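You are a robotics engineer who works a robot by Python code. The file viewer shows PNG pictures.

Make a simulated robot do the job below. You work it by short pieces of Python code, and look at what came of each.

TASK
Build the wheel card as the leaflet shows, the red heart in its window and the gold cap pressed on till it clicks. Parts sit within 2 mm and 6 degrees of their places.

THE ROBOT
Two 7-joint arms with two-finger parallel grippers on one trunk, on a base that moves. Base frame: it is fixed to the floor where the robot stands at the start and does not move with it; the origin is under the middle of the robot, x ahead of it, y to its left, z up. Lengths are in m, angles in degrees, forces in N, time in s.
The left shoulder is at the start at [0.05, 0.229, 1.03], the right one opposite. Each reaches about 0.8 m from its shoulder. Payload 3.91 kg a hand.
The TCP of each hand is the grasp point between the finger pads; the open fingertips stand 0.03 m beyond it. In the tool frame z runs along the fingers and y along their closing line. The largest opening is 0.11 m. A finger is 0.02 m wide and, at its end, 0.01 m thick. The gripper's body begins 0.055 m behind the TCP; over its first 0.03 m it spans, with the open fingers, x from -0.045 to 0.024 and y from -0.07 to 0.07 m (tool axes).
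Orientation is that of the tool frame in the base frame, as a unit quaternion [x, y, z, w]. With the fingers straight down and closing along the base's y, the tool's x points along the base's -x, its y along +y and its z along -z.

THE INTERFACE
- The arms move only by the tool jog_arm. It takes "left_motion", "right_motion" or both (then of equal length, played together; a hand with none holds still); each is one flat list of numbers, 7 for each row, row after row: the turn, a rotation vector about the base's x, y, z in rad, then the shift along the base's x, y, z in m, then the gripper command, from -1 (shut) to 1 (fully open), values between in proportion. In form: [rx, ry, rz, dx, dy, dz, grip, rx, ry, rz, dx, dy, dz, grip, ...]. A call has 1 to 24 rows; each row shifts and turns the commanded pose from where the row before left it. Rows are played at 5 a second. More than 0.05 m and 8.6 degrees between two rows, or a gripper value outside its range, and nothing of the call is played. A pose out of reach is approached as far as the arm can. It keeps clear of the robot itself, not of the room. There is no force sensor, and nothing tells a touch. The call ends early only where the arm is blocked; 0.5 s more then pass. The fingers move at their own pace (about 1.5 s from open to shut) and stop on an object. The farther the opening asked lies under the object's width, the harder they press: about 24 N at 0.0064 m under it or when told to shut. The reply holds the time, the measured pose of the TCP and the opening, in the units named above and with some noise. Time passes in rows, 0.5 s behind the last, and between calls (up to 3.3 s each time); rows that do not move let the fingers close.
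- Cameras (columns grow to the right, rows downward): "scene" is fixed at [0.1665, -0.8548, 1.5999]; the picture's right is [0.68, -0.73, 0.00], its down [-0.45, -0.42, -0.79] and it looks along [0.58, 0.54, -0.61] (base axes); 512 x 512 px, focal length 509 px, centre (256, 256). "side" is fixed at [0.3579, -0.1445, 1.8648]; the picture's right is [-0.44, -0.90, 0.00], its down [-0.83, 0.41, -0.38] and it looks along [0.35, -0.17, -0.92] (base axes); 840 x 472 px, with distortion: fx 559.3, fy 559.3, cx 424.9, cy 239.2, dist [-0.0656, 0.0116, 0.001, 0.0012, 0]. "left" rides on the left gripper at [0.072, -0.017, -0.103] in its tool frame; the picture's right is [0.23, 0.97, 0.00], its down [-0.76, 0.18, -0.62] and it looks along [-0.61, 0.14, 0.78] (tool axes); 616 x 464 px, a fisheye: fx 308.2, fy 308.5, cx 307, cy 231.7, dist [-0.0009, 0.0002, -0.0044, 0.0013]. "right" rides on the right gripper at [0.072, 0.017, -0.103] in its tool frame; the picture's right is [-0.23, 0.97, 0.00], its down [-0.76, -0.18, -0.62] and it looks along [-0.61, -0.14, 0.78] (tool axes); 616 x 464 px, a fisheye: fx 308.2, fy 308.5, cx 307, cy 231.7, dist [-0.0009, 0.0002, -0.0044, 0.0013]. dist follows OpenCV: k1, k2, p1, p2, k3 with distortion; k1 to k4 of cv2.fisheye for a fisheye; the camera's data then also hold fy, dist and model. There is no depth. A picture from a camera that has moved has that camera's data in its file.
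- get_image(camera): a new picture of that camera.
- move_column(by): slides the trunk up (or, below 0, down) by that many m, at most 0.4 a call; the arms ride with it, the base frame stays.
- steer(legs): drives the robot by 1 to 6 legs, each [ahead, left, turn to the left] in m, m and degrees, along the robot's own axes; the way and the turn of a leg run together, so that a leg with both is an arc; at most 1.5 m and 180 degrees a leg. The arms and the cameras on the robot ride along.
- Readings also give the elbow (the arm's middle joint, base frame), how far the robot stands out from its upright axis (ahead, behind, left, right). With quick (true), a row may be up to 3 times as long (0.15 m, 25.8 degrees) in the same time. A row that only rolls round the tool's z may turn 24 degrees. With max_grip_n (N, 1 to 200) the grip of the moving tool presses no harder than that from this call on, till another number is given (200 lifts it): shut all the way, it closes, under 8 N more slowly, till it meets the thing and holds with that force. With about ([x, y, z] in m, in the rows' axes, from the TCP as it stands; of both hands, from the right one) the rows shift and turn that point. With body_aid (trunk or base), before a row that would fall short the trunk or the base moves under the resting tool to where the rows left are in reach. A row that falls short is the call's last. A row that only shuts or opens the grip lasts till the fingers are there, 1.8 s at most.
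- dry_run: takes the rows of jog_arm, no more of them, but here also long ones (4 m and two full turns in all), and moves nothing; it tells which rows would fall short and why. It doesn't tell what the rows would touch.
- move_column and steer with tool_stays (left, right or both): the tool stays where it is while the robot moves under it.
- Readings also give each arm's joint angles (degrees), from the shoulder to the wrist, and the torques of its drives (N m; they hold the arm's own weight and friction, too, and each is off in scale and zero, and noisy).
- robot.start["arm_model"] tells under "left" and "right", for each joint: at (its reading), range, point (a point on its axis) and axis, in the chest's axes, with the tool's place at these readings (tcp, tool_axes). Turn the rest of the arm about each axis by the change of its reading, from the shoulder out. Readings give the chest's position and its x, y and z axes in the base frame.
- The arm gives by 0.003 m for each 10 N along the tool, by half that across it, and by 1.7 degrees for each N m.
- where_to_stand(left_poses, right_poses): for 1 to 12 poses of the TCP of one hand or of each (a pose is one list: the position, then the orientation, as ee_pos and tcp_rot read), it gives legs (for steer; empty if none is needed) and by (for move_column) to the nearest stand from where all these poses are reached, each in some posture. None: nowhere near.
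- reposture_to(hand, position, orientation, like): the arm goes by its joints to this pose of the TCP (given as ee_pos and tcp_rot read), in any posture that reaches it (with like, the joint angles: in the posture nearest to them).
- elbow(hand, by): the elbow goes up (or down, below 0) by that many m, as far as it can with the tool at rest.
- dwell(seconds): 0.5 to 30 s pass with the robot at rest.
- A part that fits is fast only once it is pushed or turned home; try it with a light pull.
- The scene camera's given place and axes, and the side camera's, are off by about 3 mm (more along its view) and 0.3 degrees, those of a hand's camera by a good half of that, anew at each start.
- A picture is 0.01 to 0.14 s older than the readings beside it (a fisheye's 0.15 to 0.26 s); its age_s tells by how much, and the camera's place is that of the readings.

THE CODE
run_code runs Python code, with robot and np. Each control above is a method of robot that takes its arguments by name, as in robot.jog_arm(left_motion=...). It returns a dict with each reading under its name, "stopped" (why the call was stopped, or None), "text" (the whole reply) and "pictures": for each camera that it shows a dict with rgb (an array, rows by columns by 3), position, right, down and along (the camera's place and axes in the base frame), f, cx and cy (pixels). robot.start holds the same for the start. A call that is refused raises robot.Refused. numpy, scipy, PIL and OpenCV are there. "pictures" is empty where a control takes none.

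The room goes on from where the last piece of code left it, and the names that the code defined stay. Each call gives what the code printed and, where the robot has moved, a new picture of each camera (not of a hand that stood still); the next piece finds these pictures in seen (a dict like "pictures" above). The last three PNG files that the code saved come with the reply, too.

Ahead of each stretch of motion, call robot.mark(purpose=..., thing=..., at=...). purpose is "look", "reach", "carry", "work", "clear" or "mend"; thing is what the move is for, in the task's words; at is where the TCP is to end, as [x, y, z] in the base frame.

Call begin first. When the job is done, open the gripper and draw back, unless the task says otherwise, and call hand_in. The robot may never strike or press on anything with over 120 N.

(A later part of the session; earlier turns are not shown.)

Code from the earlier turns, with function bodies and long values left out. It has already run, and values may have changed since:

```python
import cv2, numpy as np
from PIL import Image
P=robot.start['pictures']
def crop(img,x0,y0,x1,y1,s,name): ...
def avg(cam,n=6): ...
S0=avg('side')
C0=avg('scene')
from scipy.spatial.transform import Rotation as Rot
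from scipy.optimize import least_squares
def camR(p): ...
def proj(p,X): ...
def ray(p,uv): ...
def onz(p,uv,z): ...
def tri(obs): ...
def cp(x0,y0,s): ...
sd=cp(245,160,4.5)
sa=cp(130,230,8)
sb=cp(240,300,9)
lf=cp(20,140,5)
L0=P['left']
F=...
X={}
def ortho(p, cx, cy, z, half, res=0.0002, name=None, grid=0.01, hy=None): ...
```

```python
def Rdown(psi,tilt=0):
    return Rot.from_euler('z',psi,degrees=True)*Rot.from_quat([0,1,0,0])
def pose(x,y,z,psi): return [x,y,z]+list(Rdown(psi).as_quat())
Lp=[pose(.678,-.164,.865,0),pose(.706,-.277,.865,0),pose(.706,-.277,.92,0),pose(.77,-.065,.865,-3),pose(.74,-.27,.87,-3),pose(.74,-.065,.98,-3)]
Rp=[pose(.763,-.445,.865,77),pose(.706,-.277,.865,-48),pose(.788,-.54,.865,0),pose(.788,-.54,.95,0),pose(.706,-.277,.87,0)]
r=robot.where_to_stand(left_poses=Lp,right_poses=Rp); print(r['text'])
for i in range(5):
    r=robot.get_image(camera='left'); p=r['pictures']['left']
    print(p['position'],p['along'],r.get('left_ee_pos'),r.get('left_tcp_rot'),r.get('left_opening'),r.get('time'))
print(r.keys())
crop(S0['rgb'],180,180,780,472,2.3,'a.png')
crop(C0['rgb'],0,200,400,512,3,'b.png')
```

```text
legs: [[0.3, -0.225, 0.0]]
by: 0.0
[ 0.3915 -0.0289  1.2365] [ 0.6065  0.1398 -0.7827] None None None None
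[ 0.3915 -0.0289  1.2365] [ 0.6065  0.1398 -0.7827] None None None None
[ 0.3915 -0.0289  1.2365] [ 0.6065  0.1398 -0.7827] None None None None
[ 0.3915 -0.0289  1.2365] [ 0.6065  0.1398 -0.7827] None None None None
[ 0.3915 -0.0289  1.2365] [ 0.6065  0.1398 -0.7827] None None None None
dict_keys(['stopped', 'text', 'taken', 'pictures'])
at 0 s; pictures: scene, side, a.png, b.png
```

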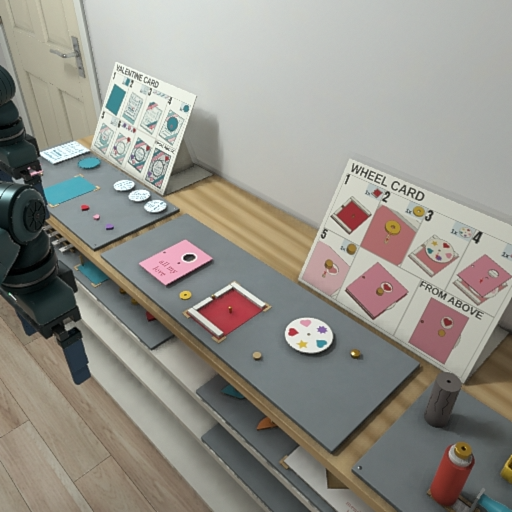

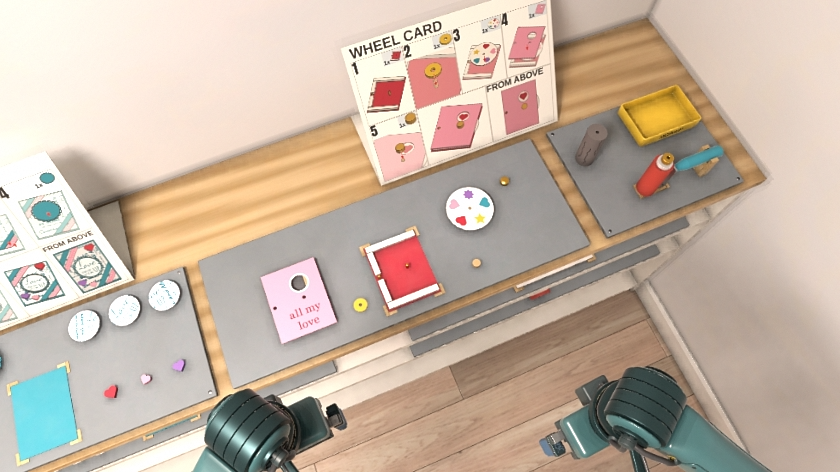

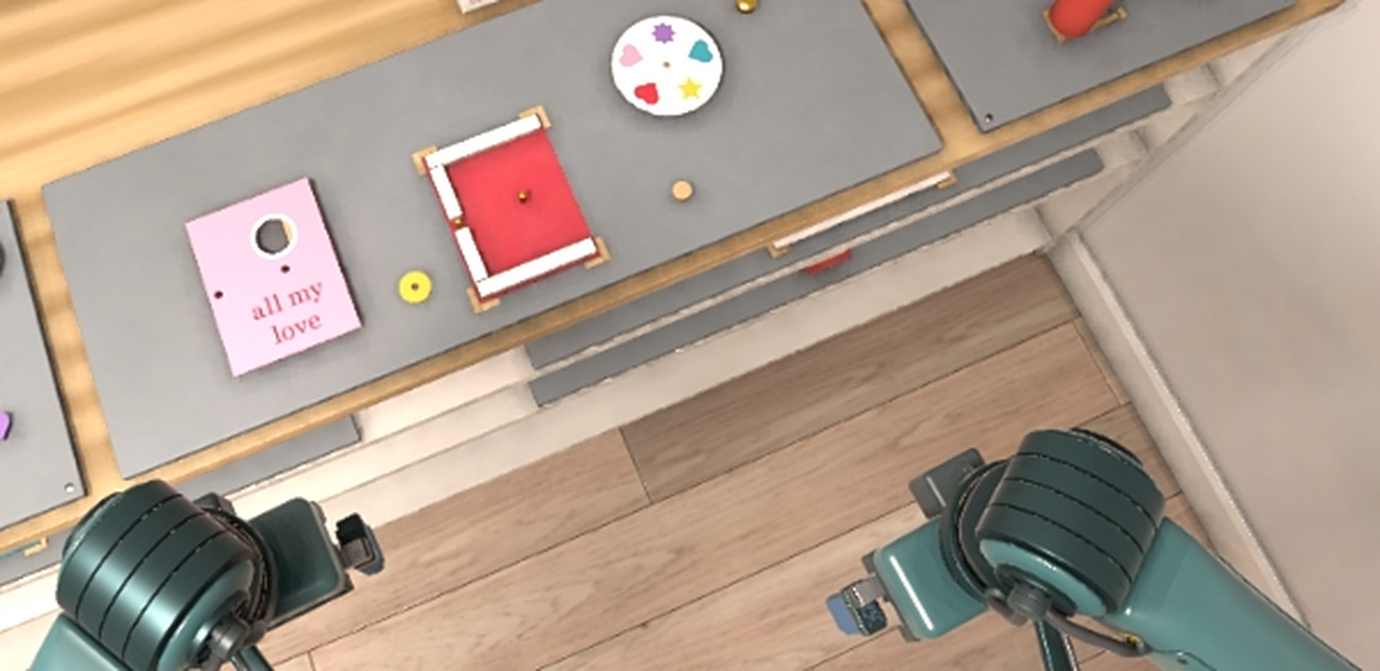

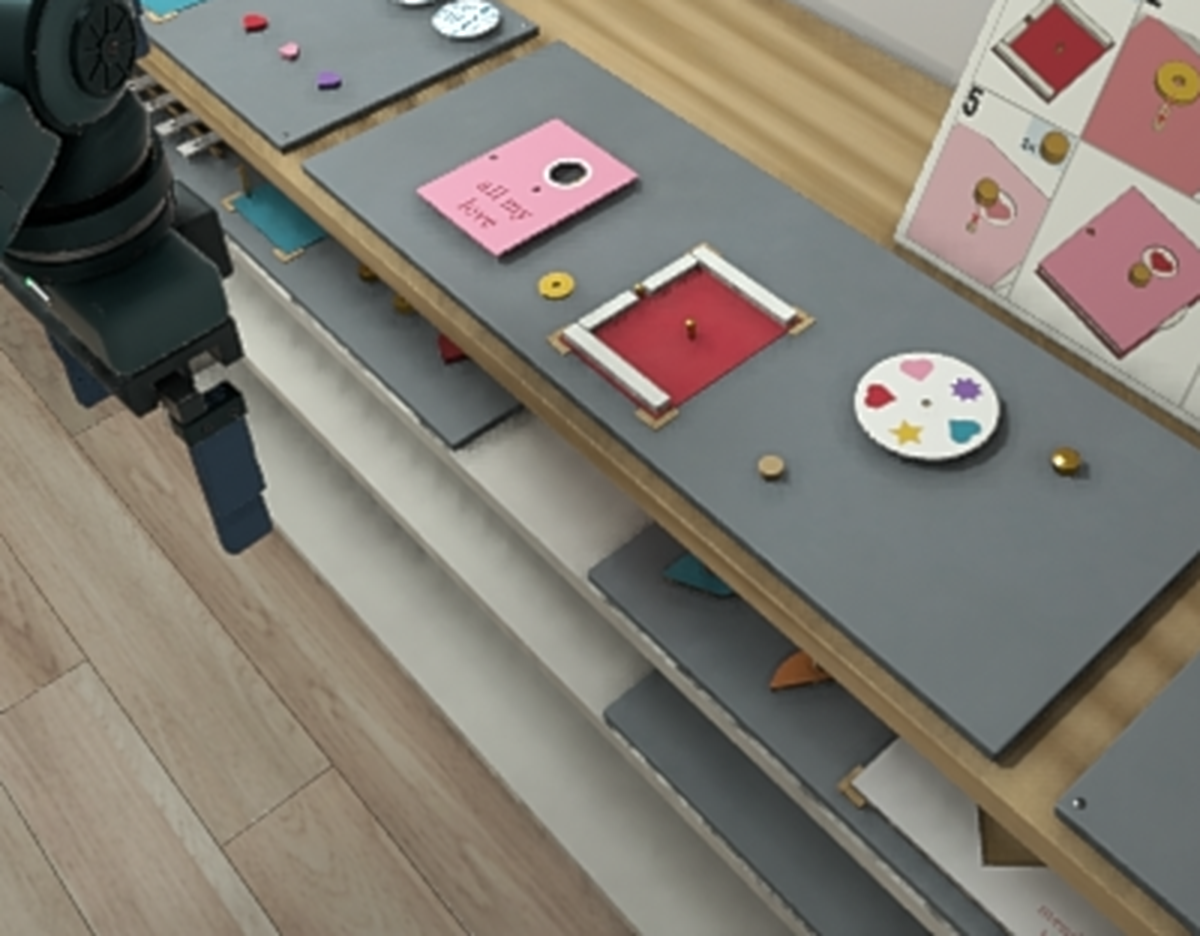

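```python
s1=cp(180,180,2.3); c1=cp(0,200,3)
for k,o in {'matNL':[(S0,s1(122,478)),(C0,c1(303,161))],'matNR':[(S0,s1(943,148)),(C0,c1(996,755))],'matFL':[(S0,s1(43,186)),(C0,c1(561,41))],
 'sh1':[(S0,s1(533,368)),(C0,c1(588,576))],'sh2':[(S0,s1(539,404)),(C0,c1(605,714))],'sh1b':[(S0,s1(360,441)),(C0,c1(455,445))]}.items():
    Xk,e=tri(o); print(k,Xk.round(4),e)
print('floor edge',onz(S0,[s1(620,427),s1(1045,252),s1(1075,325)],0.0), onz(S0,[s1(1100,370),s1(1270,620)],0))
print('top edge',onz(S0,[s1(620,300),s1(360,412)],0.81))
print('leaflet', tri([(S0,cp(330,0,5)(258,925)),(C0,cp(290,150,5)(42,650))]), tri([(S0,cp(330,0,5)(55,242)),(C0,cp(290,150,5)(298,43))]))
AM=robot.start['arm_model']
def fk(side,q,chest=np.zeros(3),Rc=np.eye(3)):
    m=AM[side]; R=np.eye(3); t=np.zeros(3); pts=[]
    for i in range(7):
        a=np.array(m['axis'][i]); a=a/np.linalg.norm(a); p=np.array(m['point'][i])
        pts.append(R@p+t)
        Ri=Rot.from_rotvec(a*np.radians(q[i]-m['at'][i])).as_matrix()
        t=t+R@(p-Ri@p); R=R@Ri
    T=np.array(m['tool_axes']).T
    return chest+Rc@(R@np.array(m['tcp'])+t), Rc@R@T, [chest+Rc@p for p in pts]
def ik(side,q0,pos,Rg,chest,Rc=np.eye(3),w=0.002):
    m=AM[side]; lo,hi=np.array(m['range']).T
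    def f(q):
        p,R,_=fk(side,q,chest,Rc)
        return np.r_[(p-pos)*100,Rot.from_matrix(R@Rg.T).as_rotvec()*20,(q-q0)*w]
    s=least_squares(f,np.clip(q0,lo+1,hi-1),bounds=(lo,hi)); return s.x,np.abs(s.fun[:6]).max()
for ch in ([0.23,-0.22,1.03],[0.26,-0.22,1.03],[0.23,-0.22,1.1]):
  print(ch)
  for side,PP in (('left',Lp),('right',Rp)):
    q=np.array(AM[side]['at'])
    for ps in PP:
        q,e=ik(side,q,np.array(ps[:3]),Rot.from_quat(ps[3:]).as_matrix(),np.array(ch))
        print(side,np.round(ps[:3],3),q.round(0),round(e,3),fk(side,q,np.array(ch))[2][3].round(3))
```

```text
matNL [0.6381 0.1086 0.8321] [array([-0.03, -0.51]), array([-0.35,  0.15])]
matNR [ 0.5917 -0.6284  0.8299] [array([-0.05, -0.96]), array([-0.99,  0.64])]
matFL [0.9039 0.0905 0.8315] [array([-0.01, -0.14]), array([-0.09,  0.05])]
sh1 [ 0.6202 -0.2393  0.6133] [array([-0.04, -0.34]), array([-0.29,  0.16])]
sh2 [ 0.6195 -0.2417  0.4273] [array([-0.03, -0.3 ]), array([-0.26,  0.15])]
sh1b [ 0.6294 -0.0594  0.6201] [array([-0.09, -0.98]), array([-0.78,  0.4 ])]
floor edge [[ 6.14890507e-01 -3.60377113e-01  0.00000000e+00]
 [ 5.61012479e-01 -1.06256460e+00  0.00000000e+00]
 [ 4.45471159e-01 -1.03851089e+00 -2.22044605e-16]] [[ 3.72067709e-01 -1.03303143e+00 -2.22044605e-16]
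 [-2.87412841e-02 -1.04580227e+00 -2.22044605e-16]]
top edge [[ 0.59817011 -0.3153497   0.81      ]
 [ 0.60795597 -0.08102179  0.81      ]]
leaflet (array([ 0.89956881, -0.30898259,  0.82519477]), [array([-0.  , -0.14]), array([-0.1 ,  0.07])]) (array([ 1.04683594, -0.31661634,  1.08628968]), [array([ 0.  , -0.06]), array([-0.04,  0.03])])
[0.23, -0.22, 1.03]
left [ 0.678 -0.164  0.865] [  95.   24.  -92.   97.  -85.   90. -107.] 0.001 [0.57  0.117 1.055]
left [ 0.706 -0.277  0.865] [  95.    2.  -92.   73.  -85.   90. -109.] 0.0 [0.59  0.    1.054]
left [ 0.706 -0.277  0.92 ] [ 100.    2.  -88.   71.  -82.   95. -110.] 0.0 [ 0.586 -0.003  1.082]
left [ 0.77  -0.065  0.865] [  94.   30.  -92.   79.  -86.   91. -134.] 0.0 [0.557 0.148 1.05 ]
left [ 0.74 -0.27  0.87] [  95.    0.  -91.   64.  -85.   91. -119.] 0.0 [ 0.589 -0.01   1.054]
left [ 0.74  -0.065  0.98 ] [ 104.   31.  -86.   82.  -79.  103. -131.] 0.0 [0.546 0.154 1.099]
right [ 0.763 -0.445  0.865] [ -54.  147.   41.  109.  -92.   54. -172.] 7.42 [ 0.505 -0.607  1.175]
right [ 0.706 -0.277  0.865] [-66. 147.  66. 105. -74.  65. -66.] 3.717 [ 0.53  -0.603  1.132]
right [ 0.788 -0.54   0.865] [ -66.  140.   52.   72.  -65.   76. -157.] 0.001 [ 0.511 -0.637  1.119]
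right [ 0.788 -0.54   0.95 ] [ -59.  141.   54.   68.  -62.   86. -159.] 0.0 [ 0.501 -0.63   1.151]
right [ 0.706 -0.277  0.87 ] [ -66.  147.   67.  105.  -73.   65. -114.] 3.664 [ 0.53  -0.602  1.133]
[0.26, -0.22, 1.03]
left [ 0.678 -0.164  0.865] [  95.   26.  -92.  104.  -85.   89. -102.] 0.001 [0.597 0.125 1.056]
left [ 0.706 -0.277  0.865] [  95.    4.  -91.   81.  -85.   90. -103.] 0.0 [0.62  0.011 1.055]
left [ 0.706 -0.277  0.92 ] [ 100.    4.  -88.   79.  -81.   95. -104.] 0.0 [0.616 0.009 1.083]
left [ 0.77  -0.065  0.865] [  94.   34.  -92.   88.  -86.   91. -129.] 0.0 [0.577 0.166 1.05 ]
left [ 0.74 -0.27  0.87] [  95.    3.  -91.   73.  -85.   91. -113.] 0.0 [0.62  0.005 1.055]
left [ 0.74  -0.065  0.98 ] [ 104.   35.  -85.   90.  -78.  103. -125.] 0.0 [0.567 0.17  1.097]
right [ 0.763 -0.445  0.865] [ -51.  147.   39.  113.  -90.   54. -172.] 6.681 [ 0.526 -0.607  1.187]
right [ 0.706 -0.277  0.865] [-66. 147.  67. 109. -74.  66. -62.] 3.182 [ 0.56  -0.602  1.133]
right [ 0.788 -0.54   0.865] [ -66.  133.   57.   82.  -71.   78. -152.] 0.001 [ 0.52  -0.663  1.111]
right [ 0.788 -0.54   0.95 ] [ -58.  135.   60.   78.  -67.   88. -153.] 0.0 [ 0.511 -0.657  1.142]
right [ 0.706 -0.277  0.87 ] [ -66.  147.   68.  109.  -74.   67. -110.] 3.128 [ 0.56  -0.602  1.133]
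[0.23, -0.22, 1.1]
left [ 0.678 -0.164  0.865] [  89.   24.  -97.   96.  -92.   83. -107.] 0.001 [0.572 0.115 1.092]
left [ 0.706 -0.277  0.865] [  88.    2.  -95.   73.  -91.   84. -109.] 0.0 [ 5.900e-01 -1.000e-03  1.086e+00]
left [ 0.706 -0.277  0.92 ] [  93.    2.  -92.   73.  -87.   89. -109.] 0.0 [0.59  0.    1.114]
left [ 0.77  -0.065  0.865] [  88.   30.  -95.   79.  -90.   83. -134.] 0.0 [0.559 0.146 1.089]
left [ 0.74 -0.27  0.87] [  88.   -0.  -95.   64.  -90.   85. -119.] 0.0 [ 0.59  -0.011  1.087]
left [ 0.74  -0.065  0.98 ] [  98.   33.  -89.   87.  -84.   96. -129.] 0.0 [0.547 0.163 1.138]
right [ 0.763 -0.445  0.865] [ -62.  147.   38.  107.  -99.   47. -172.] 6.912 [ 0.523 -0.607  1.212]
right [ 0.706 -0.277  0.865] [-66. 147.  55. 108. -77.  52. -66.] 4.816 [ 0.53  -0.604  1.199]
right [ 0.788 -0.54   0.865] [ -66.  147.   34.   72.  -53.   60. -162.] 0.004 [ 0.53  -0.608  1.193]
right [ 0.788 -0.54   0.95 ] [ -57.  146.   35.   72.  -51.   70. -163.] 0.0 [ 0.51  -0.611  1.231]
right [ 0.706 -0.277  0.87 ] [ -66.  147.   56.  108.  -77.   53. -114.] 4.721 [ 0.53  -0.604  1.199]
at 0 s; pictures: none, as the robot has not moved
```

```python
rng=np.random.default_rng(0)
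ch=np.array([0.23,-0.22,1.03])
lo,hi=np.array(AM['right']['range']).T
sols=[]
for i in range(60):
    q0=rng.uniform(lo,hi)
    q,e=ik('right',q0,np.array([.706,-.277,.865]),Rdown(-48).as_matrix(),ch,w=0.0005)
    if e<0.01: sols.append(q)
for q in sorted(sols,key=lambda q:q[0]): print(q.round(0),fk('right',q,ch)[2][3].round(3))
```

```text
[  70.   16.  -58.   90. -112.  115.  -68.] [ 0.568 -0.516  0.935]
[  70.   16.  -58.   90. -112.  115.  -68.] [ 0.568 -0.516  0.935]
[  70.   16.  -58.   90.   68. -115.  112.] [ 0.568 -0.516  0.935]
[  70.   16.  -58.   90.   68. -115.  112.] [ 0.568 -0.516  0.935]
[  70.   16.  -58.   90.   68. -115.  112.] [ 0.568 -0.516  0.935]
[  70.   16.  -58.   90.   68. -115.  112.] [ 0.568 -0.516  0.935]
[  70.   16.  -58.   90.   68. -115.  112.] [ 0.568 -0.516  0.935]
[  70.   16.  -58.   90.   68. -115.  112.] [ 0.568 -0.516  0.935]
[  70.   16.  -58.   90.   69. -115.  112.] [ 0.569 -0.517  0.937]
[  71.   16.  -60.   90.   70. -113.  113.] [ 0.569 -0.52   0.943]
[  82.   21.  -75.   90.   83. -102.  115.] [ 0.575 -0.541  0.996]
[ 84.  21. -78.  90. -96. 100. -64.] [ 0.575 -0.543  1.004]
[ 91.  22. -87.  90.  91. -93. 116.] [ 0.575 -0.547  1.038]
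[ 92.  22. -88.  90. -88.  93. -64.] [ 0.575 -0.547  1.039]
[ 99.  22. -97.  90.  98. -86. 115.] [ 0.572 -0.546  1.072]
[100.  22. -99.  90. 100. -85. 115.] [ 0.571 -0.545  1.079]
[ 103.   21. -103.   90.  -77.   82.  -66.] [ 0.569 -0.542  1.093]
[ 105.   21. -106.   90.  -75.   80.  -66.] [ 0.568 -0.54   1.104]
[ 108.   20. -109.   90.  -73.   77.  -67.] [ 0.566 -0.536  1.115]
[ 108.   20. -110.   90.  107.  -77.  113.] [ 0.566 -0.536  1.116]
[ 110.   19. -113.   90.  110.  -75.  112.] [ 0.564 -0.532  1.126]
[ 114.   17. -118.   90.  114.  -71.  111.] [ 0.559 -0.524  1.144]
[ 124.   10. -133.   90.  130.  -60.  103.] [ 0.542 -0.488  1.192]
[ 132.    0. -147.   90.  149.  -52.   92.] [ 0.521 -0.44   1.226]
[ 132.    0. -147.   90.  -31.   52.  -88.] [ 0.521 -0.44   1.226]
at 0 s; pictures: none, as the robot has not moved
```

```python
LOG=[]
def rd(r):
    return {k:r[k] for k in r if k not in('pictures','text')}
def show(r):
    for k in ('stopped','time','left_ee_pos','left_tcp_rot','left_opening','left_joint angles','right_ee_pos','right_tcp_rot','right_opening','right_joint angles','robot x, y, heading','chest position'):
        if k in r: print(k,r[k])
robot.mark(purpose='reach',thing='yellow washer',at=[0.678,-0.164,0.865])
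r=robot.steer(legs=[[0.23,-0.22,0]])
print(r['text']); LOG.append(r); print(r['pictures'].keys())
```

```text
time: 2.6
left_ee_pos: [0.6919, -0.231, 1.1348]
left_tcp_rot: [-0.001, 1.0, 0.0, -0.001]
left_opening: 0.1099
left_joint angles: [120.3, 0.7, -79.6, 54.2, -69.7, 115.2, -119.0]
left_joint torques: [10.3, 1.76, 3.88, -2.28, -0.01, -0.14, 0.1]
left_elbow: [0.5463, -0.007, 1.1884]
right_ee_pos: [0.5487, -0.579, 1.123]
right_tcp_rot: [-0.001, 1.0, 0.0, 0.0]
right_opening: 0.1102
right_joint angles: [-1.6, 121.3, 34.7, 102.8, -49.7, 109.7, -149.5]
right_joint torques: [5.67, 7.66, 4.32, -3.16, -0.07, -0.04, 0.05]
right_elbow: [0.3004, -0.7069, 1.1987]
trunk travel left (down, up): [-0.25, 0.253]
robot x, y, heading: [0.2309, -0.2204, 0.1]
stands out: [0.509, 0.295, 0.295, 0.56]
chest position: [0.23, -0.2181, 1.031]
chest axes: [[1.0, 0.0015, 0.0004], [-0.0015, 1.0, -0.0003], [-0.0004, 0.0003, 1.0]]
dict_keys([])
at 3 s; pictures: scene, right, left, side
```

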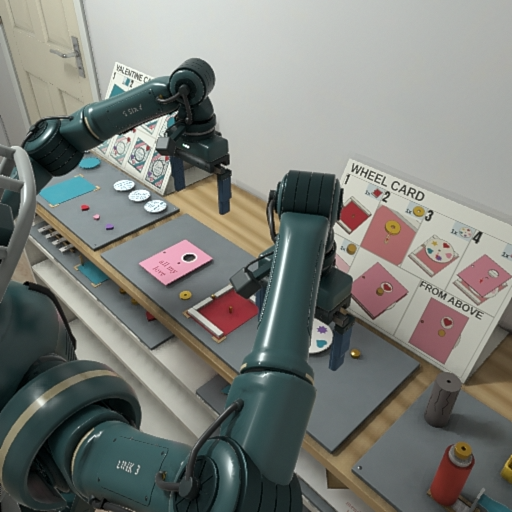

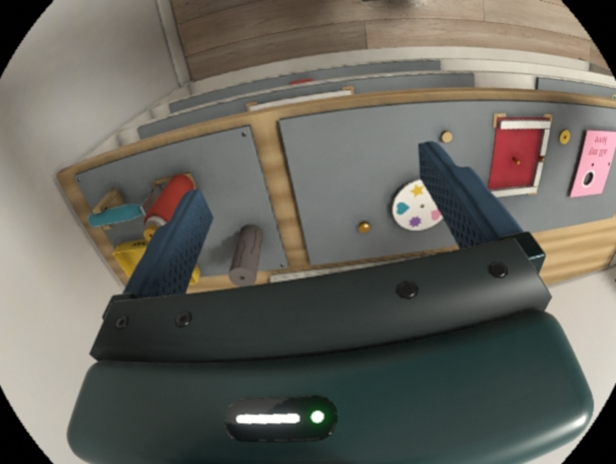

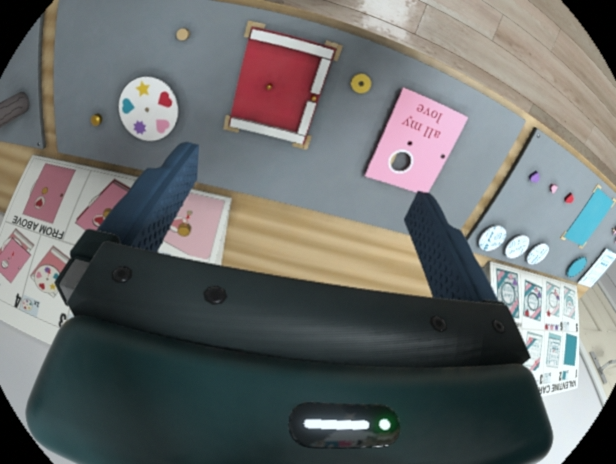

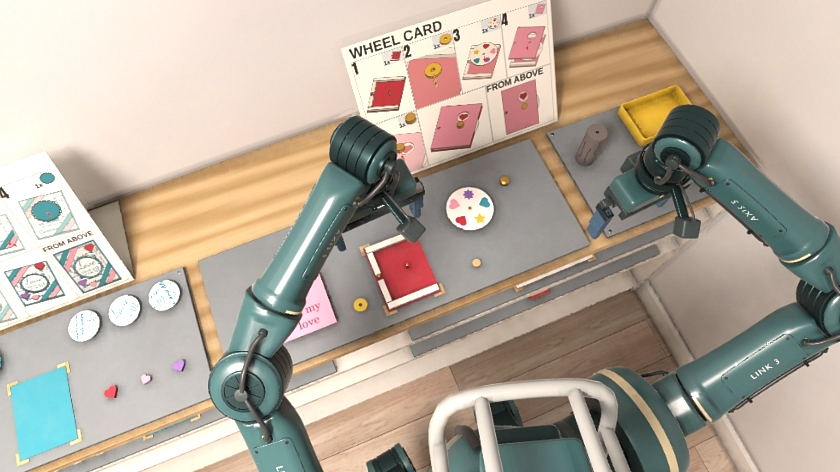

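```python
L1=avg('left'); R1=avg('right'); S1=avg('side',3); C1=avg('scene',3)
for p in (L1,seen['left'],R1,seen['right']): print(p['position'],p['right'],p['along'])
crop(L1['rgb'],210,10,480,200,5,'a.png')
crop(L1['rgb'],80,15,240,150,7,'b.png')
crop(R1['rgb'],340,100,616,250,5,'c.png')
```

```text
[ 0.6214 -0.2458  1.2364] [-2.287e-01  9.735e-01 -4.000e-04] [ 0.6061  0.142  -0.7826]
[ 0.6214 -0.2458  1.2364] [-2.287e-01  9.735e-01 -4.000e-04] [ 0.6061  0.142  -0.7826]
[ 0.4772 -0.5613  1.2262] [ 2.270e-01  9.739e-01 -3.000e-04] [ 0.6064 -0.1416 -0.7825]
[ 0.4772 -0.5613  1.2262] [ 2.270e-01  9.739e-01 -3.000e-04] [ 0.6064 -0.1416 -0.7825]
at 3 s; pictures: a.png, b.png, c.png
```

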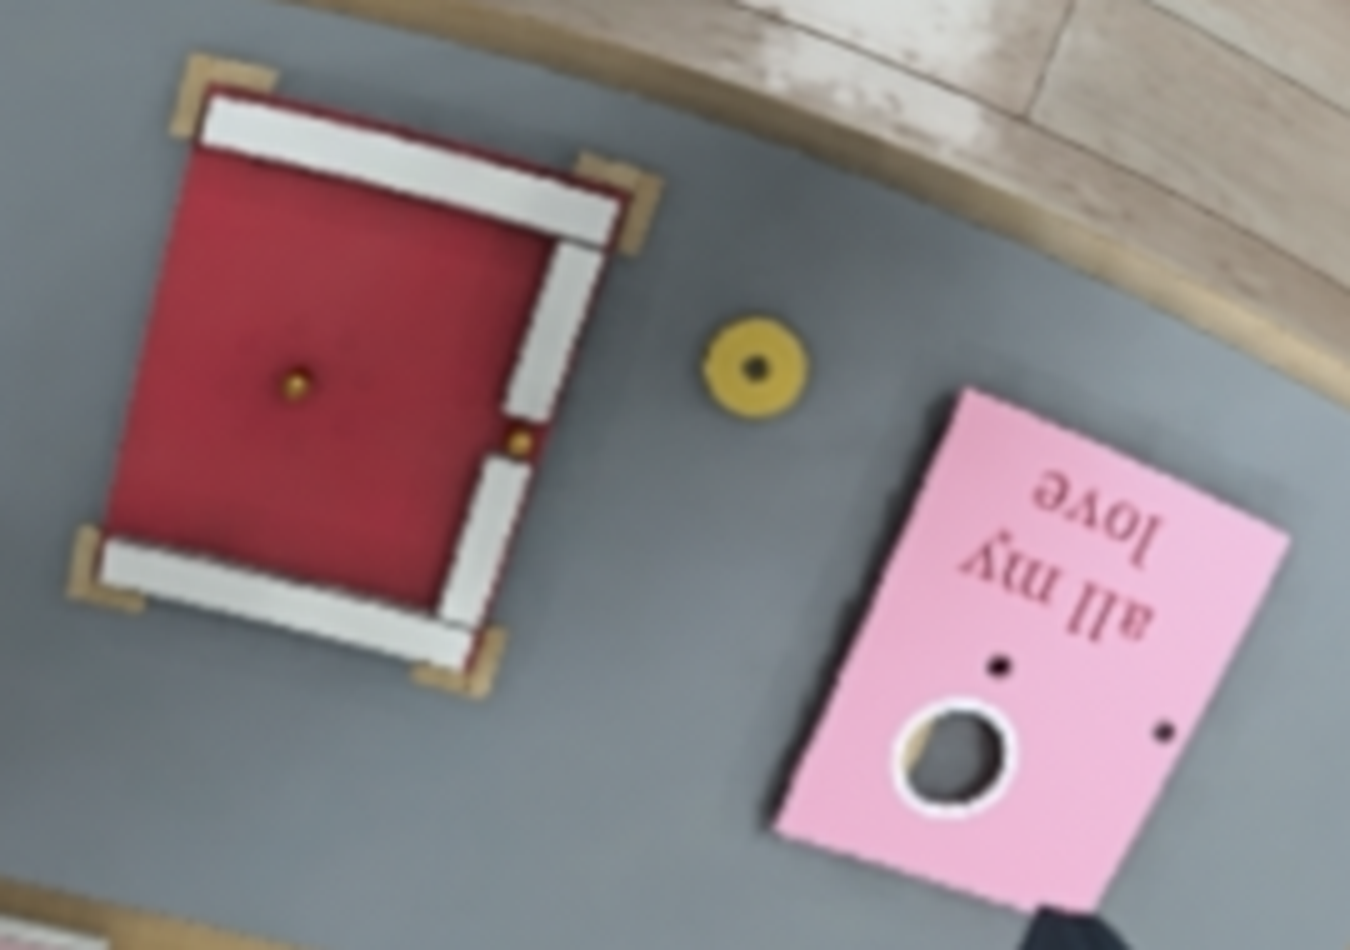

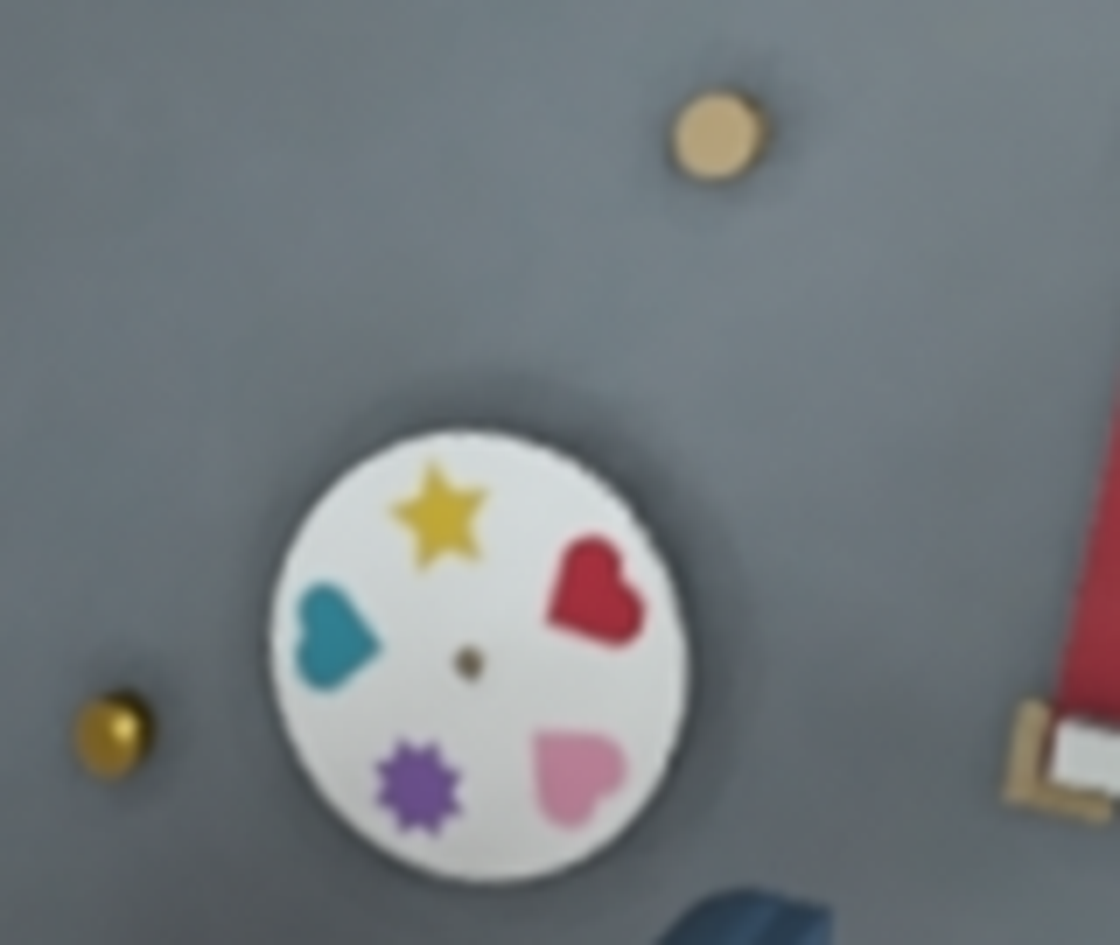

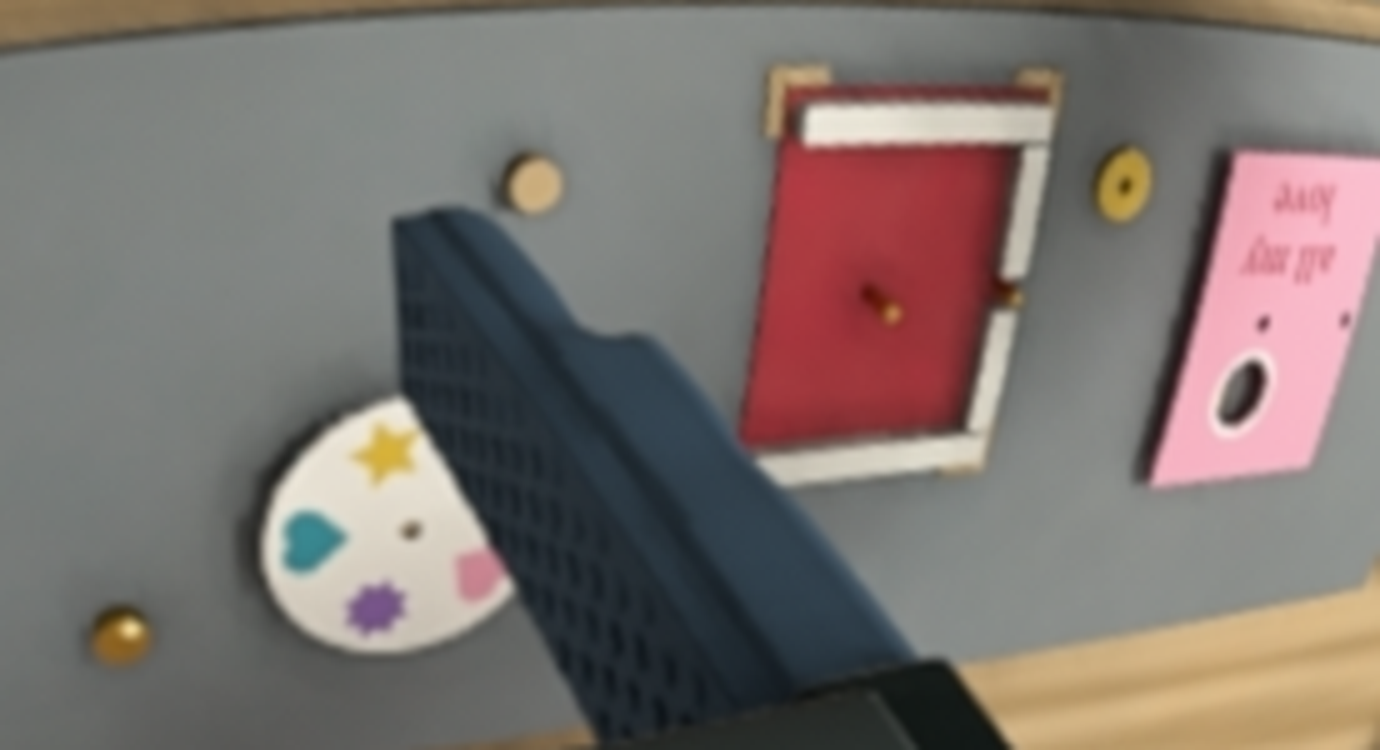

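```python
PAIRS={'left':[(robot.start,L0),(LOG[0],L1)],'right':[(robot.start,P['right']),(LOG[0],R1)]}
MOUNT={}
def fitmount():
    for s in PAIRS:
        Rs=[];ts=[]
        for r,p in PAIRS[s]:
            Rt=Rot.from_quat(r[s+'_tcp_rot']).as_matrix()
            Rs.append(Rt.T@camR(p)); ts.append(Rt.T@(np.array(p['position'])-np.array(r[s+'_ee_pos'])))
        MOUNT[s]=(Rot.from_matrix(np.array(Rs)).mean().as_matrix(),np.mean(ts,0))
        print(s,np.round(ts,4).tolist(),MOUNT[s][0].T.round(4).tolist())
fitmount()
MOUNT['left']=(MOUNT['left'][0],np.array([0.0715,-0.0165,-0.103]))
MOUNT['right']=(MOUNT['right'][0],np.array([0.0715,0.0165,-0.103]))
def tcp(s,p):
    Rm,tm=MOUNT[s]; R=camR(p)@Rm.T; return np.array(p['position'])-R@tm,R
def over(p,pts,x0,y0,x1,y1,sc,name=None,lines=(),gain=1.0):
    im=Image.fromarray(np.clip(255*(p['rgb']/255.)**(1/gain),0,255).astype(np.uint8)).crop((x0,y0,x1,y1)).resize((int((x1-x0)*sc),int((y1-y0)*sc)),Image.BICUBIC)
    im=np.array(im)
    f=lambda X:(proj(p,X)-[x0,y0]+0.5)*sc
    if len(pts):
        for u in f(pts): cv2.circle(im,(int(round(u[0]*16)),int(round(u[1]*16))),40,(0,255,0),-1,cv2.LINE_AA,4)
    for l in lines:
        cv2.polylines(im,[np.round(f(l)*16).astype(np.int32)],False,(0,255,0),1,cv2.LINE_AA,4)
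    if name: Image.fromarray(im).save(name)
    return im
def seg(a,b,n=12): return np.linspace(a,b,n)
def fingerlines(s,p,op):
    t,R=tcp(s,p); Ls=[]
    for sg in(1,-1):
        y=sg*op/2; y2=sg*(op/2+0.01)
        for a,b in (([.01,y,-.02],[.01,y,.03]),([.01,y,.03],[-.01,y,.03]),([-.01,y,.03],[-.01,y,-.02]),([.01,y,.03],[.01,y2,.03]),([.01,y2,.03],[.01,y2,.02])):
            Ls.append(seg(a,b)@R.T+t)
    return Ls
a=over(L1,[],120,130,220,250,7,lines=fingerlines('left',L1,0.11),gain=1.8)
b=over(L1,[],390,170,490,290,7,lines=fingerlines('left',L1,0.11),gain=1.8)
Image.fromarray(np.hstack([a,b])).save('a.png')
a=over(R1,[],130,170,230,290,7,lines=fingerlines('right',R1,0.11),gain=1.8)
b=over(R1,[],400,130,500,250,7,lines=fingerlines('right',R1,0.11),gain=1.8)
Image.fromarray(np.hstack([a,b])).save('b.png')
crop(C1['rgb'],160,130,250,225,10,'c.png')
```

```text
left [[0.0713, -0.0165, -0.1033], [0.0707, -0.0147, -0.1015]] [[0.2267, 0.974, 0.0015], [-0.7609, 0.178, -0.624], [-0.608, 0.1403, 0.7814]]
right [[0.0716, 0.0164, -0.1041], [0.0715, 0.0178, -0.1032]] [[-0.2282, 0.9736, 0.0002], [-0.7618, -0.1784, -0.6227], [-0.6062, -0.1423, 0.7824]]
at 3 s; pictures: a.png, b.png, c.png
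```

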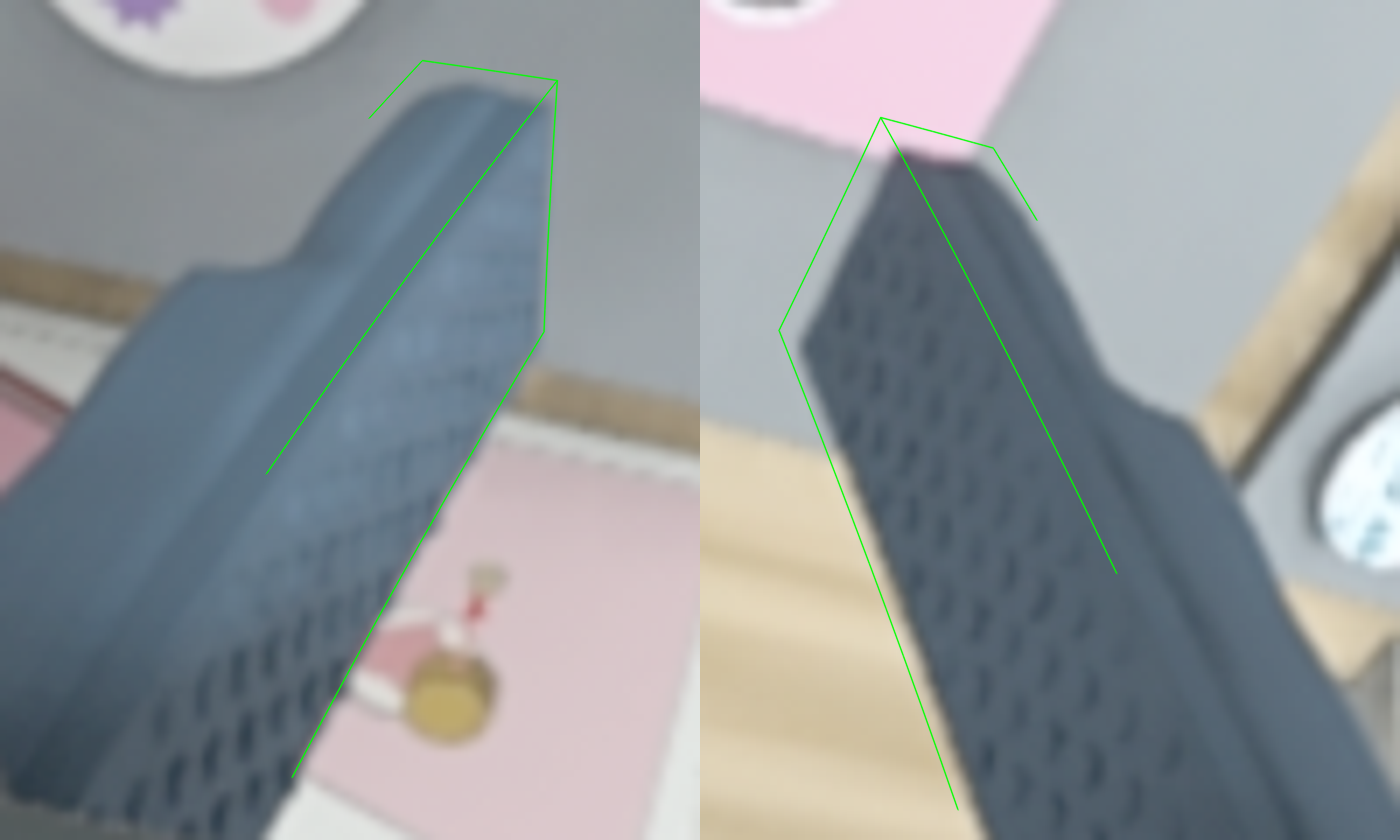

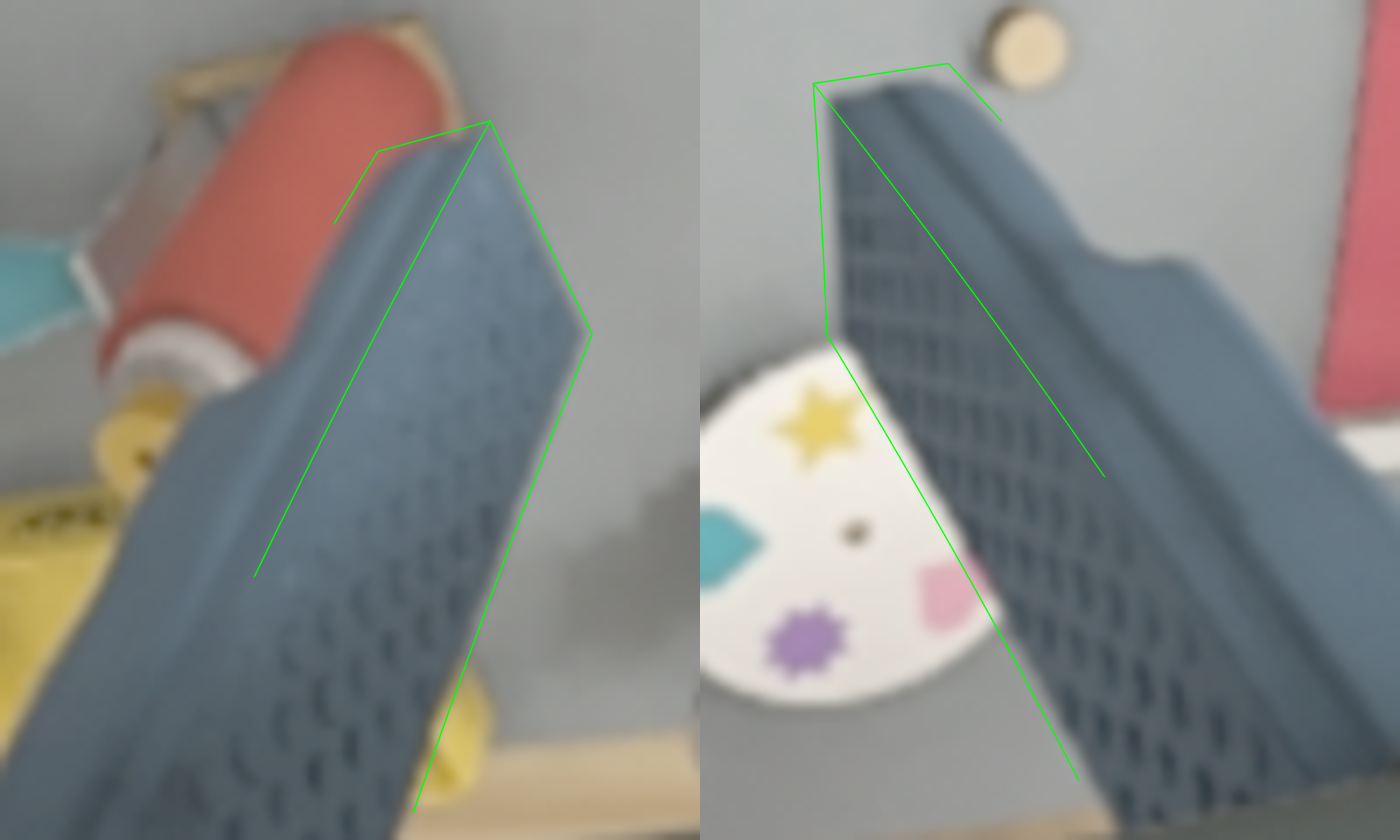

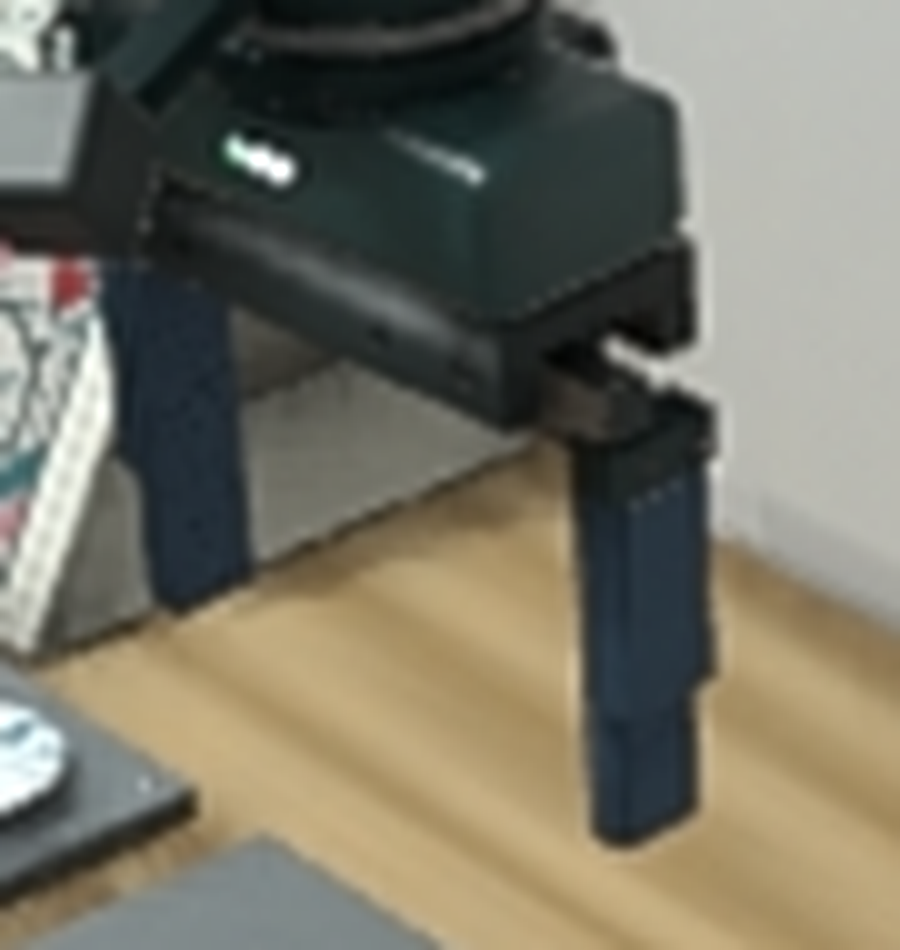

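```python
from scipy.spatial.transform import Slerp
from scipy.interpolate import PchipInterpolator
G=lambda op: float(np.clip(op/0.11*2-1,-1,1))
CMD={'left':[tcp('left',L1)[0],Rot.from_matrix(tcp('left',L1)[1]),1.0],'right':[tcp('right',R1)[0],Rot.from_matrix(tcp('right',R1)[1]),1.0]}
print(CMD['left'][0],CMD['left'][1].as_quat(),CMD['right'][0],CMD['right'][1].as_quat())
def plan(side,wps,start=None):
    """wps: list of (pos, Rot or None, grip or None, n_rows). smooth monotone spline through them"""
    p0,R0,g0=start or CMD[side]
    T=[0];Ps=[np.array(p0)];Rs=[R0];Gs=[g0]
    for p,R,g,n in wps:
        T.append(T[-1]+n);Ps.append(Ps[-1] if p is None else np.array(p,float));Rs.append(Rs[-1] if R is None else R);Gs.append(Gs[-1] if g is None else g)
    T=np.array(T,float); Te=np.r_[-1,T,T[-1]+1]; t=np.arange(0,int(T[-1])+1)
    ext=lambda A:np.array([A[0]]+list(A)+[A[-1]])
    Pt=PchipInterpolator(Te,ext(Ps))(t)
    ang=np.r_[0,np.cumsum([(Rs[i+1]*Rs[i].inv()).magnitude()+1e-6 for i in range(len(Rs)-1)])]
    at=np.clip(PchipInterpolator(Te,ext(ang))(t),0,ang[-1])
    Rt=Slerp(ang,Rot.concatenate(Rs))(at)
    Gt=np.interp(t,T,Gs)
    rows=[]
    for i in range(1,len(t)):
        rows.append(list((Rt[i]*Rt[i-1].inv()).as_rotvec())+list(Pt[i]-Pt[i-1])+[float(Gt[i])])
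    rows=np.array(rows)
    return rows,[Ps[-1],Rs[-1],Gs[-1]]
def chk(rows): return 'n=%d maxd=%.4f maxr=%.1f'%(len(rows),np.linalg.norm(rows[:,3:6],axis=1).max(),np.degrees(np.linalg.norm(rows[:,:3],axis=1).max()))
def go(left=None,right=None,dry=False,**kw):
    a={};ends={};R_={}
    for s,w in (('left',left),('right',right)):
        if w is not None: R_[s],ends[s]=plan(s,w); print(s,chk(R_[s]))
    n=max(len(v) for v in R_.values())
    for s,v in R_.items():
        if len(v)<n: v=np.vstack([v]+[[0]*6+[v[-1,6]]]*(n-len(v)))
        a[s+'_motion']=[float(x) for x in v.ravel()]
    if dry:
        r=robot.dry_run(**a); print(r['text']); return r
    r=robot.jog_arm(**a,**kw); LOG.append(r)
    for s in ends: CMD[s]=ends[s]
    print('stopped:',r['stopped'],'t',r['time'])
    for s in ends: print(s,'cmd',np.round(CMD[s][0],4),'read',r[s+'_ee_pos'],r[s+'_tcp_rot'],'open',r[s+'_opening'],'q',r[s+'_joint angles'],'tq',r[s+'_joint torques'])
    return r
def look(s,n=5):
    p=avg(s,n); PAIRS[s].append((LOG[-1],p)); t,R=tcp(s,p)
    print(s,'tcp by camera',t.round(4),'rot err deg',np.degrees((Rot.from_matrix(R)*CMD[s][1].inv()).as_rotvec()).round(2))
    return p
w=[([0.679,-0.165,0.925],Rdown(-3.3),G(0.042),9)]
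go(left=w,dry=True)
r=go(left=w); print(r['text']); print(r['pictures'].keys())
L2=look('left')
```

```text
[ 0.69265262 -0.22909132  1.13326231] [-1.03633310e-03  9.99998886e-01  2.94659958e-04 -1.03309334e-03] [ 0.54871857 -0.57771612  1.12319949] [-6.29333410e-04  9.99999801e-01 -2.97562061e-05 -1.04362350e-05]
left n=9 maxd=0.0362 maxr=0.6
every row is in reach
left n=9 maxd=0.0362 maxr=0.6
stopped: None t 4.8
left cmd [ 0.679 -0.165  0.925] read [0.6795, -0.1672, 0.9255] [0.027, 1.0, -0.001, 0.0] open 0.0418 q [107.7, 22.2, -97.3, 94.1, -73.9, 88.3, -112.5] tq [10.5, 0.15, 5.48, -2.81, 0.02, -0.03, -0.01]
time: 4.8
left_ee_pos: [0.6795, -0.1672, 0.9255]
left_tcp_rot: [0.027, 1.0, -0.001, 0.0]
left_opening: 0.0418
left_joint angles: [107.7, 22.2, -97.3, 94.1, -73.9, 88.3, -112.5]
left_joint torques: [10.5, 0.15, 5.48, -2.81, 0.02, -0.03, -0.01]
left_elbow: [0.5603, 0.1074, 1.1156]
right_ee_pos: [0.5485, -0.5786, 1.1242]
right_tcp_rot: [-0.001, 1.0, 0.0, 0.0]
right_opening: 0.1102
right_joint angles: [-1.5, 121.2, 34.6, 103.0, -49.8, 109.6, -149.4]
right_joint torques: [5.18, 7.79, 4.29, -3.29, -0.01, -0.02, 0.01]
right_elbow: [0.2988, -0.7072, 1.2009]
left joints allow a turn about the tool's z of: [60.0, -310.0]
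trunk travel left (down, up): [-0.25, 0.253]
robot x, y, heading: [0.2312, -0.2207, 0.1]
stands out: [0.495, 0.295, 0.388, 0.561]
chest position: [0.2309, -0.2196, 1.0304]
chest axes: [[1.0, 0.0015, 0.0], [-0.0015, 1.0, 0.0], [0.0, 0.0, 1.0]]
dict_keys([])
left tcp by camera [ 0.6798 -0.167   0.9261] rot err deg [ 0.13 -0.11  0.17]
at 5 s; pictures: scene, left, side
```

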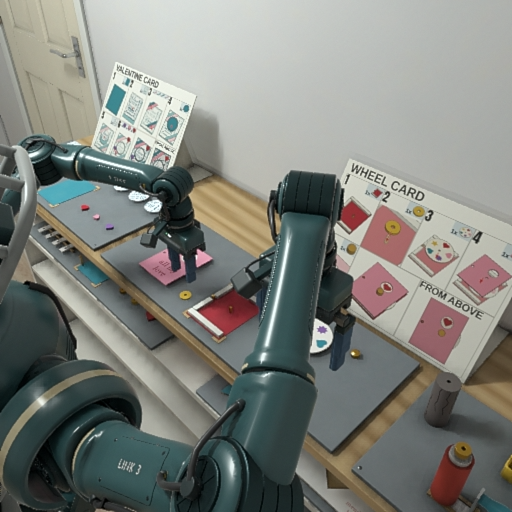

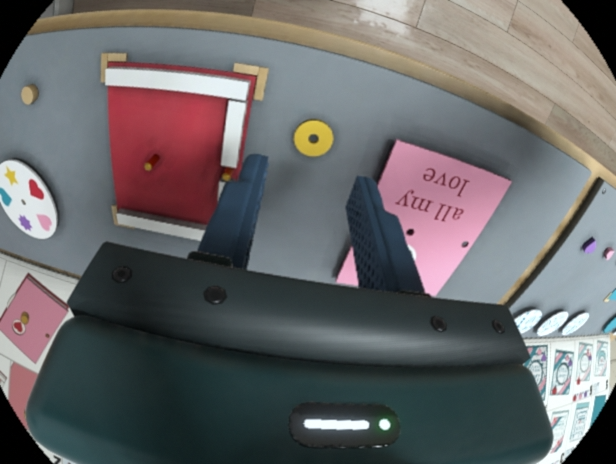

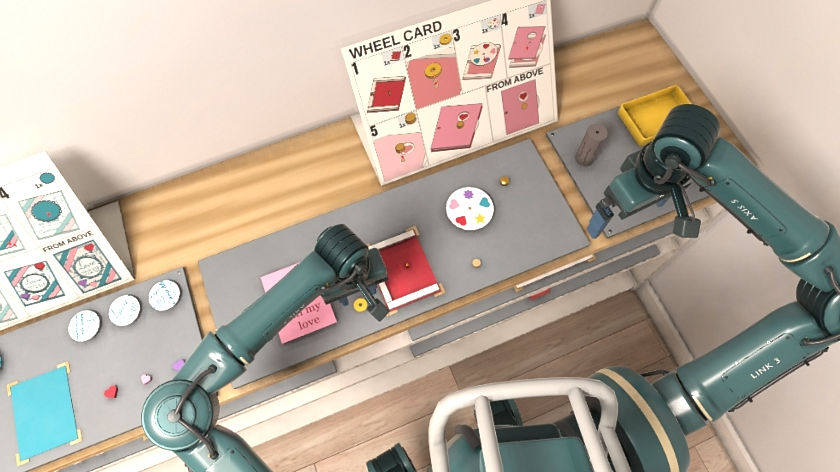

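```python
L2=look('left',10)
crop(L2['rgb'],90,40,345,250,5.5,'a.png')
crop(L2['rgb'],325,120,525,320,6,'b.png')
a=over(L2,[],220,110,400,270,7,lines=fingerlines('left',L2,0.0418),gain=1.5,name='c.png')
```

```text
left tcp by camera [ 0.6798 -0.167   0.9261] rot err deg [ 0.13 -0.11  0.17]
at 5 s; pictures: a.png, b.png, c.png
```

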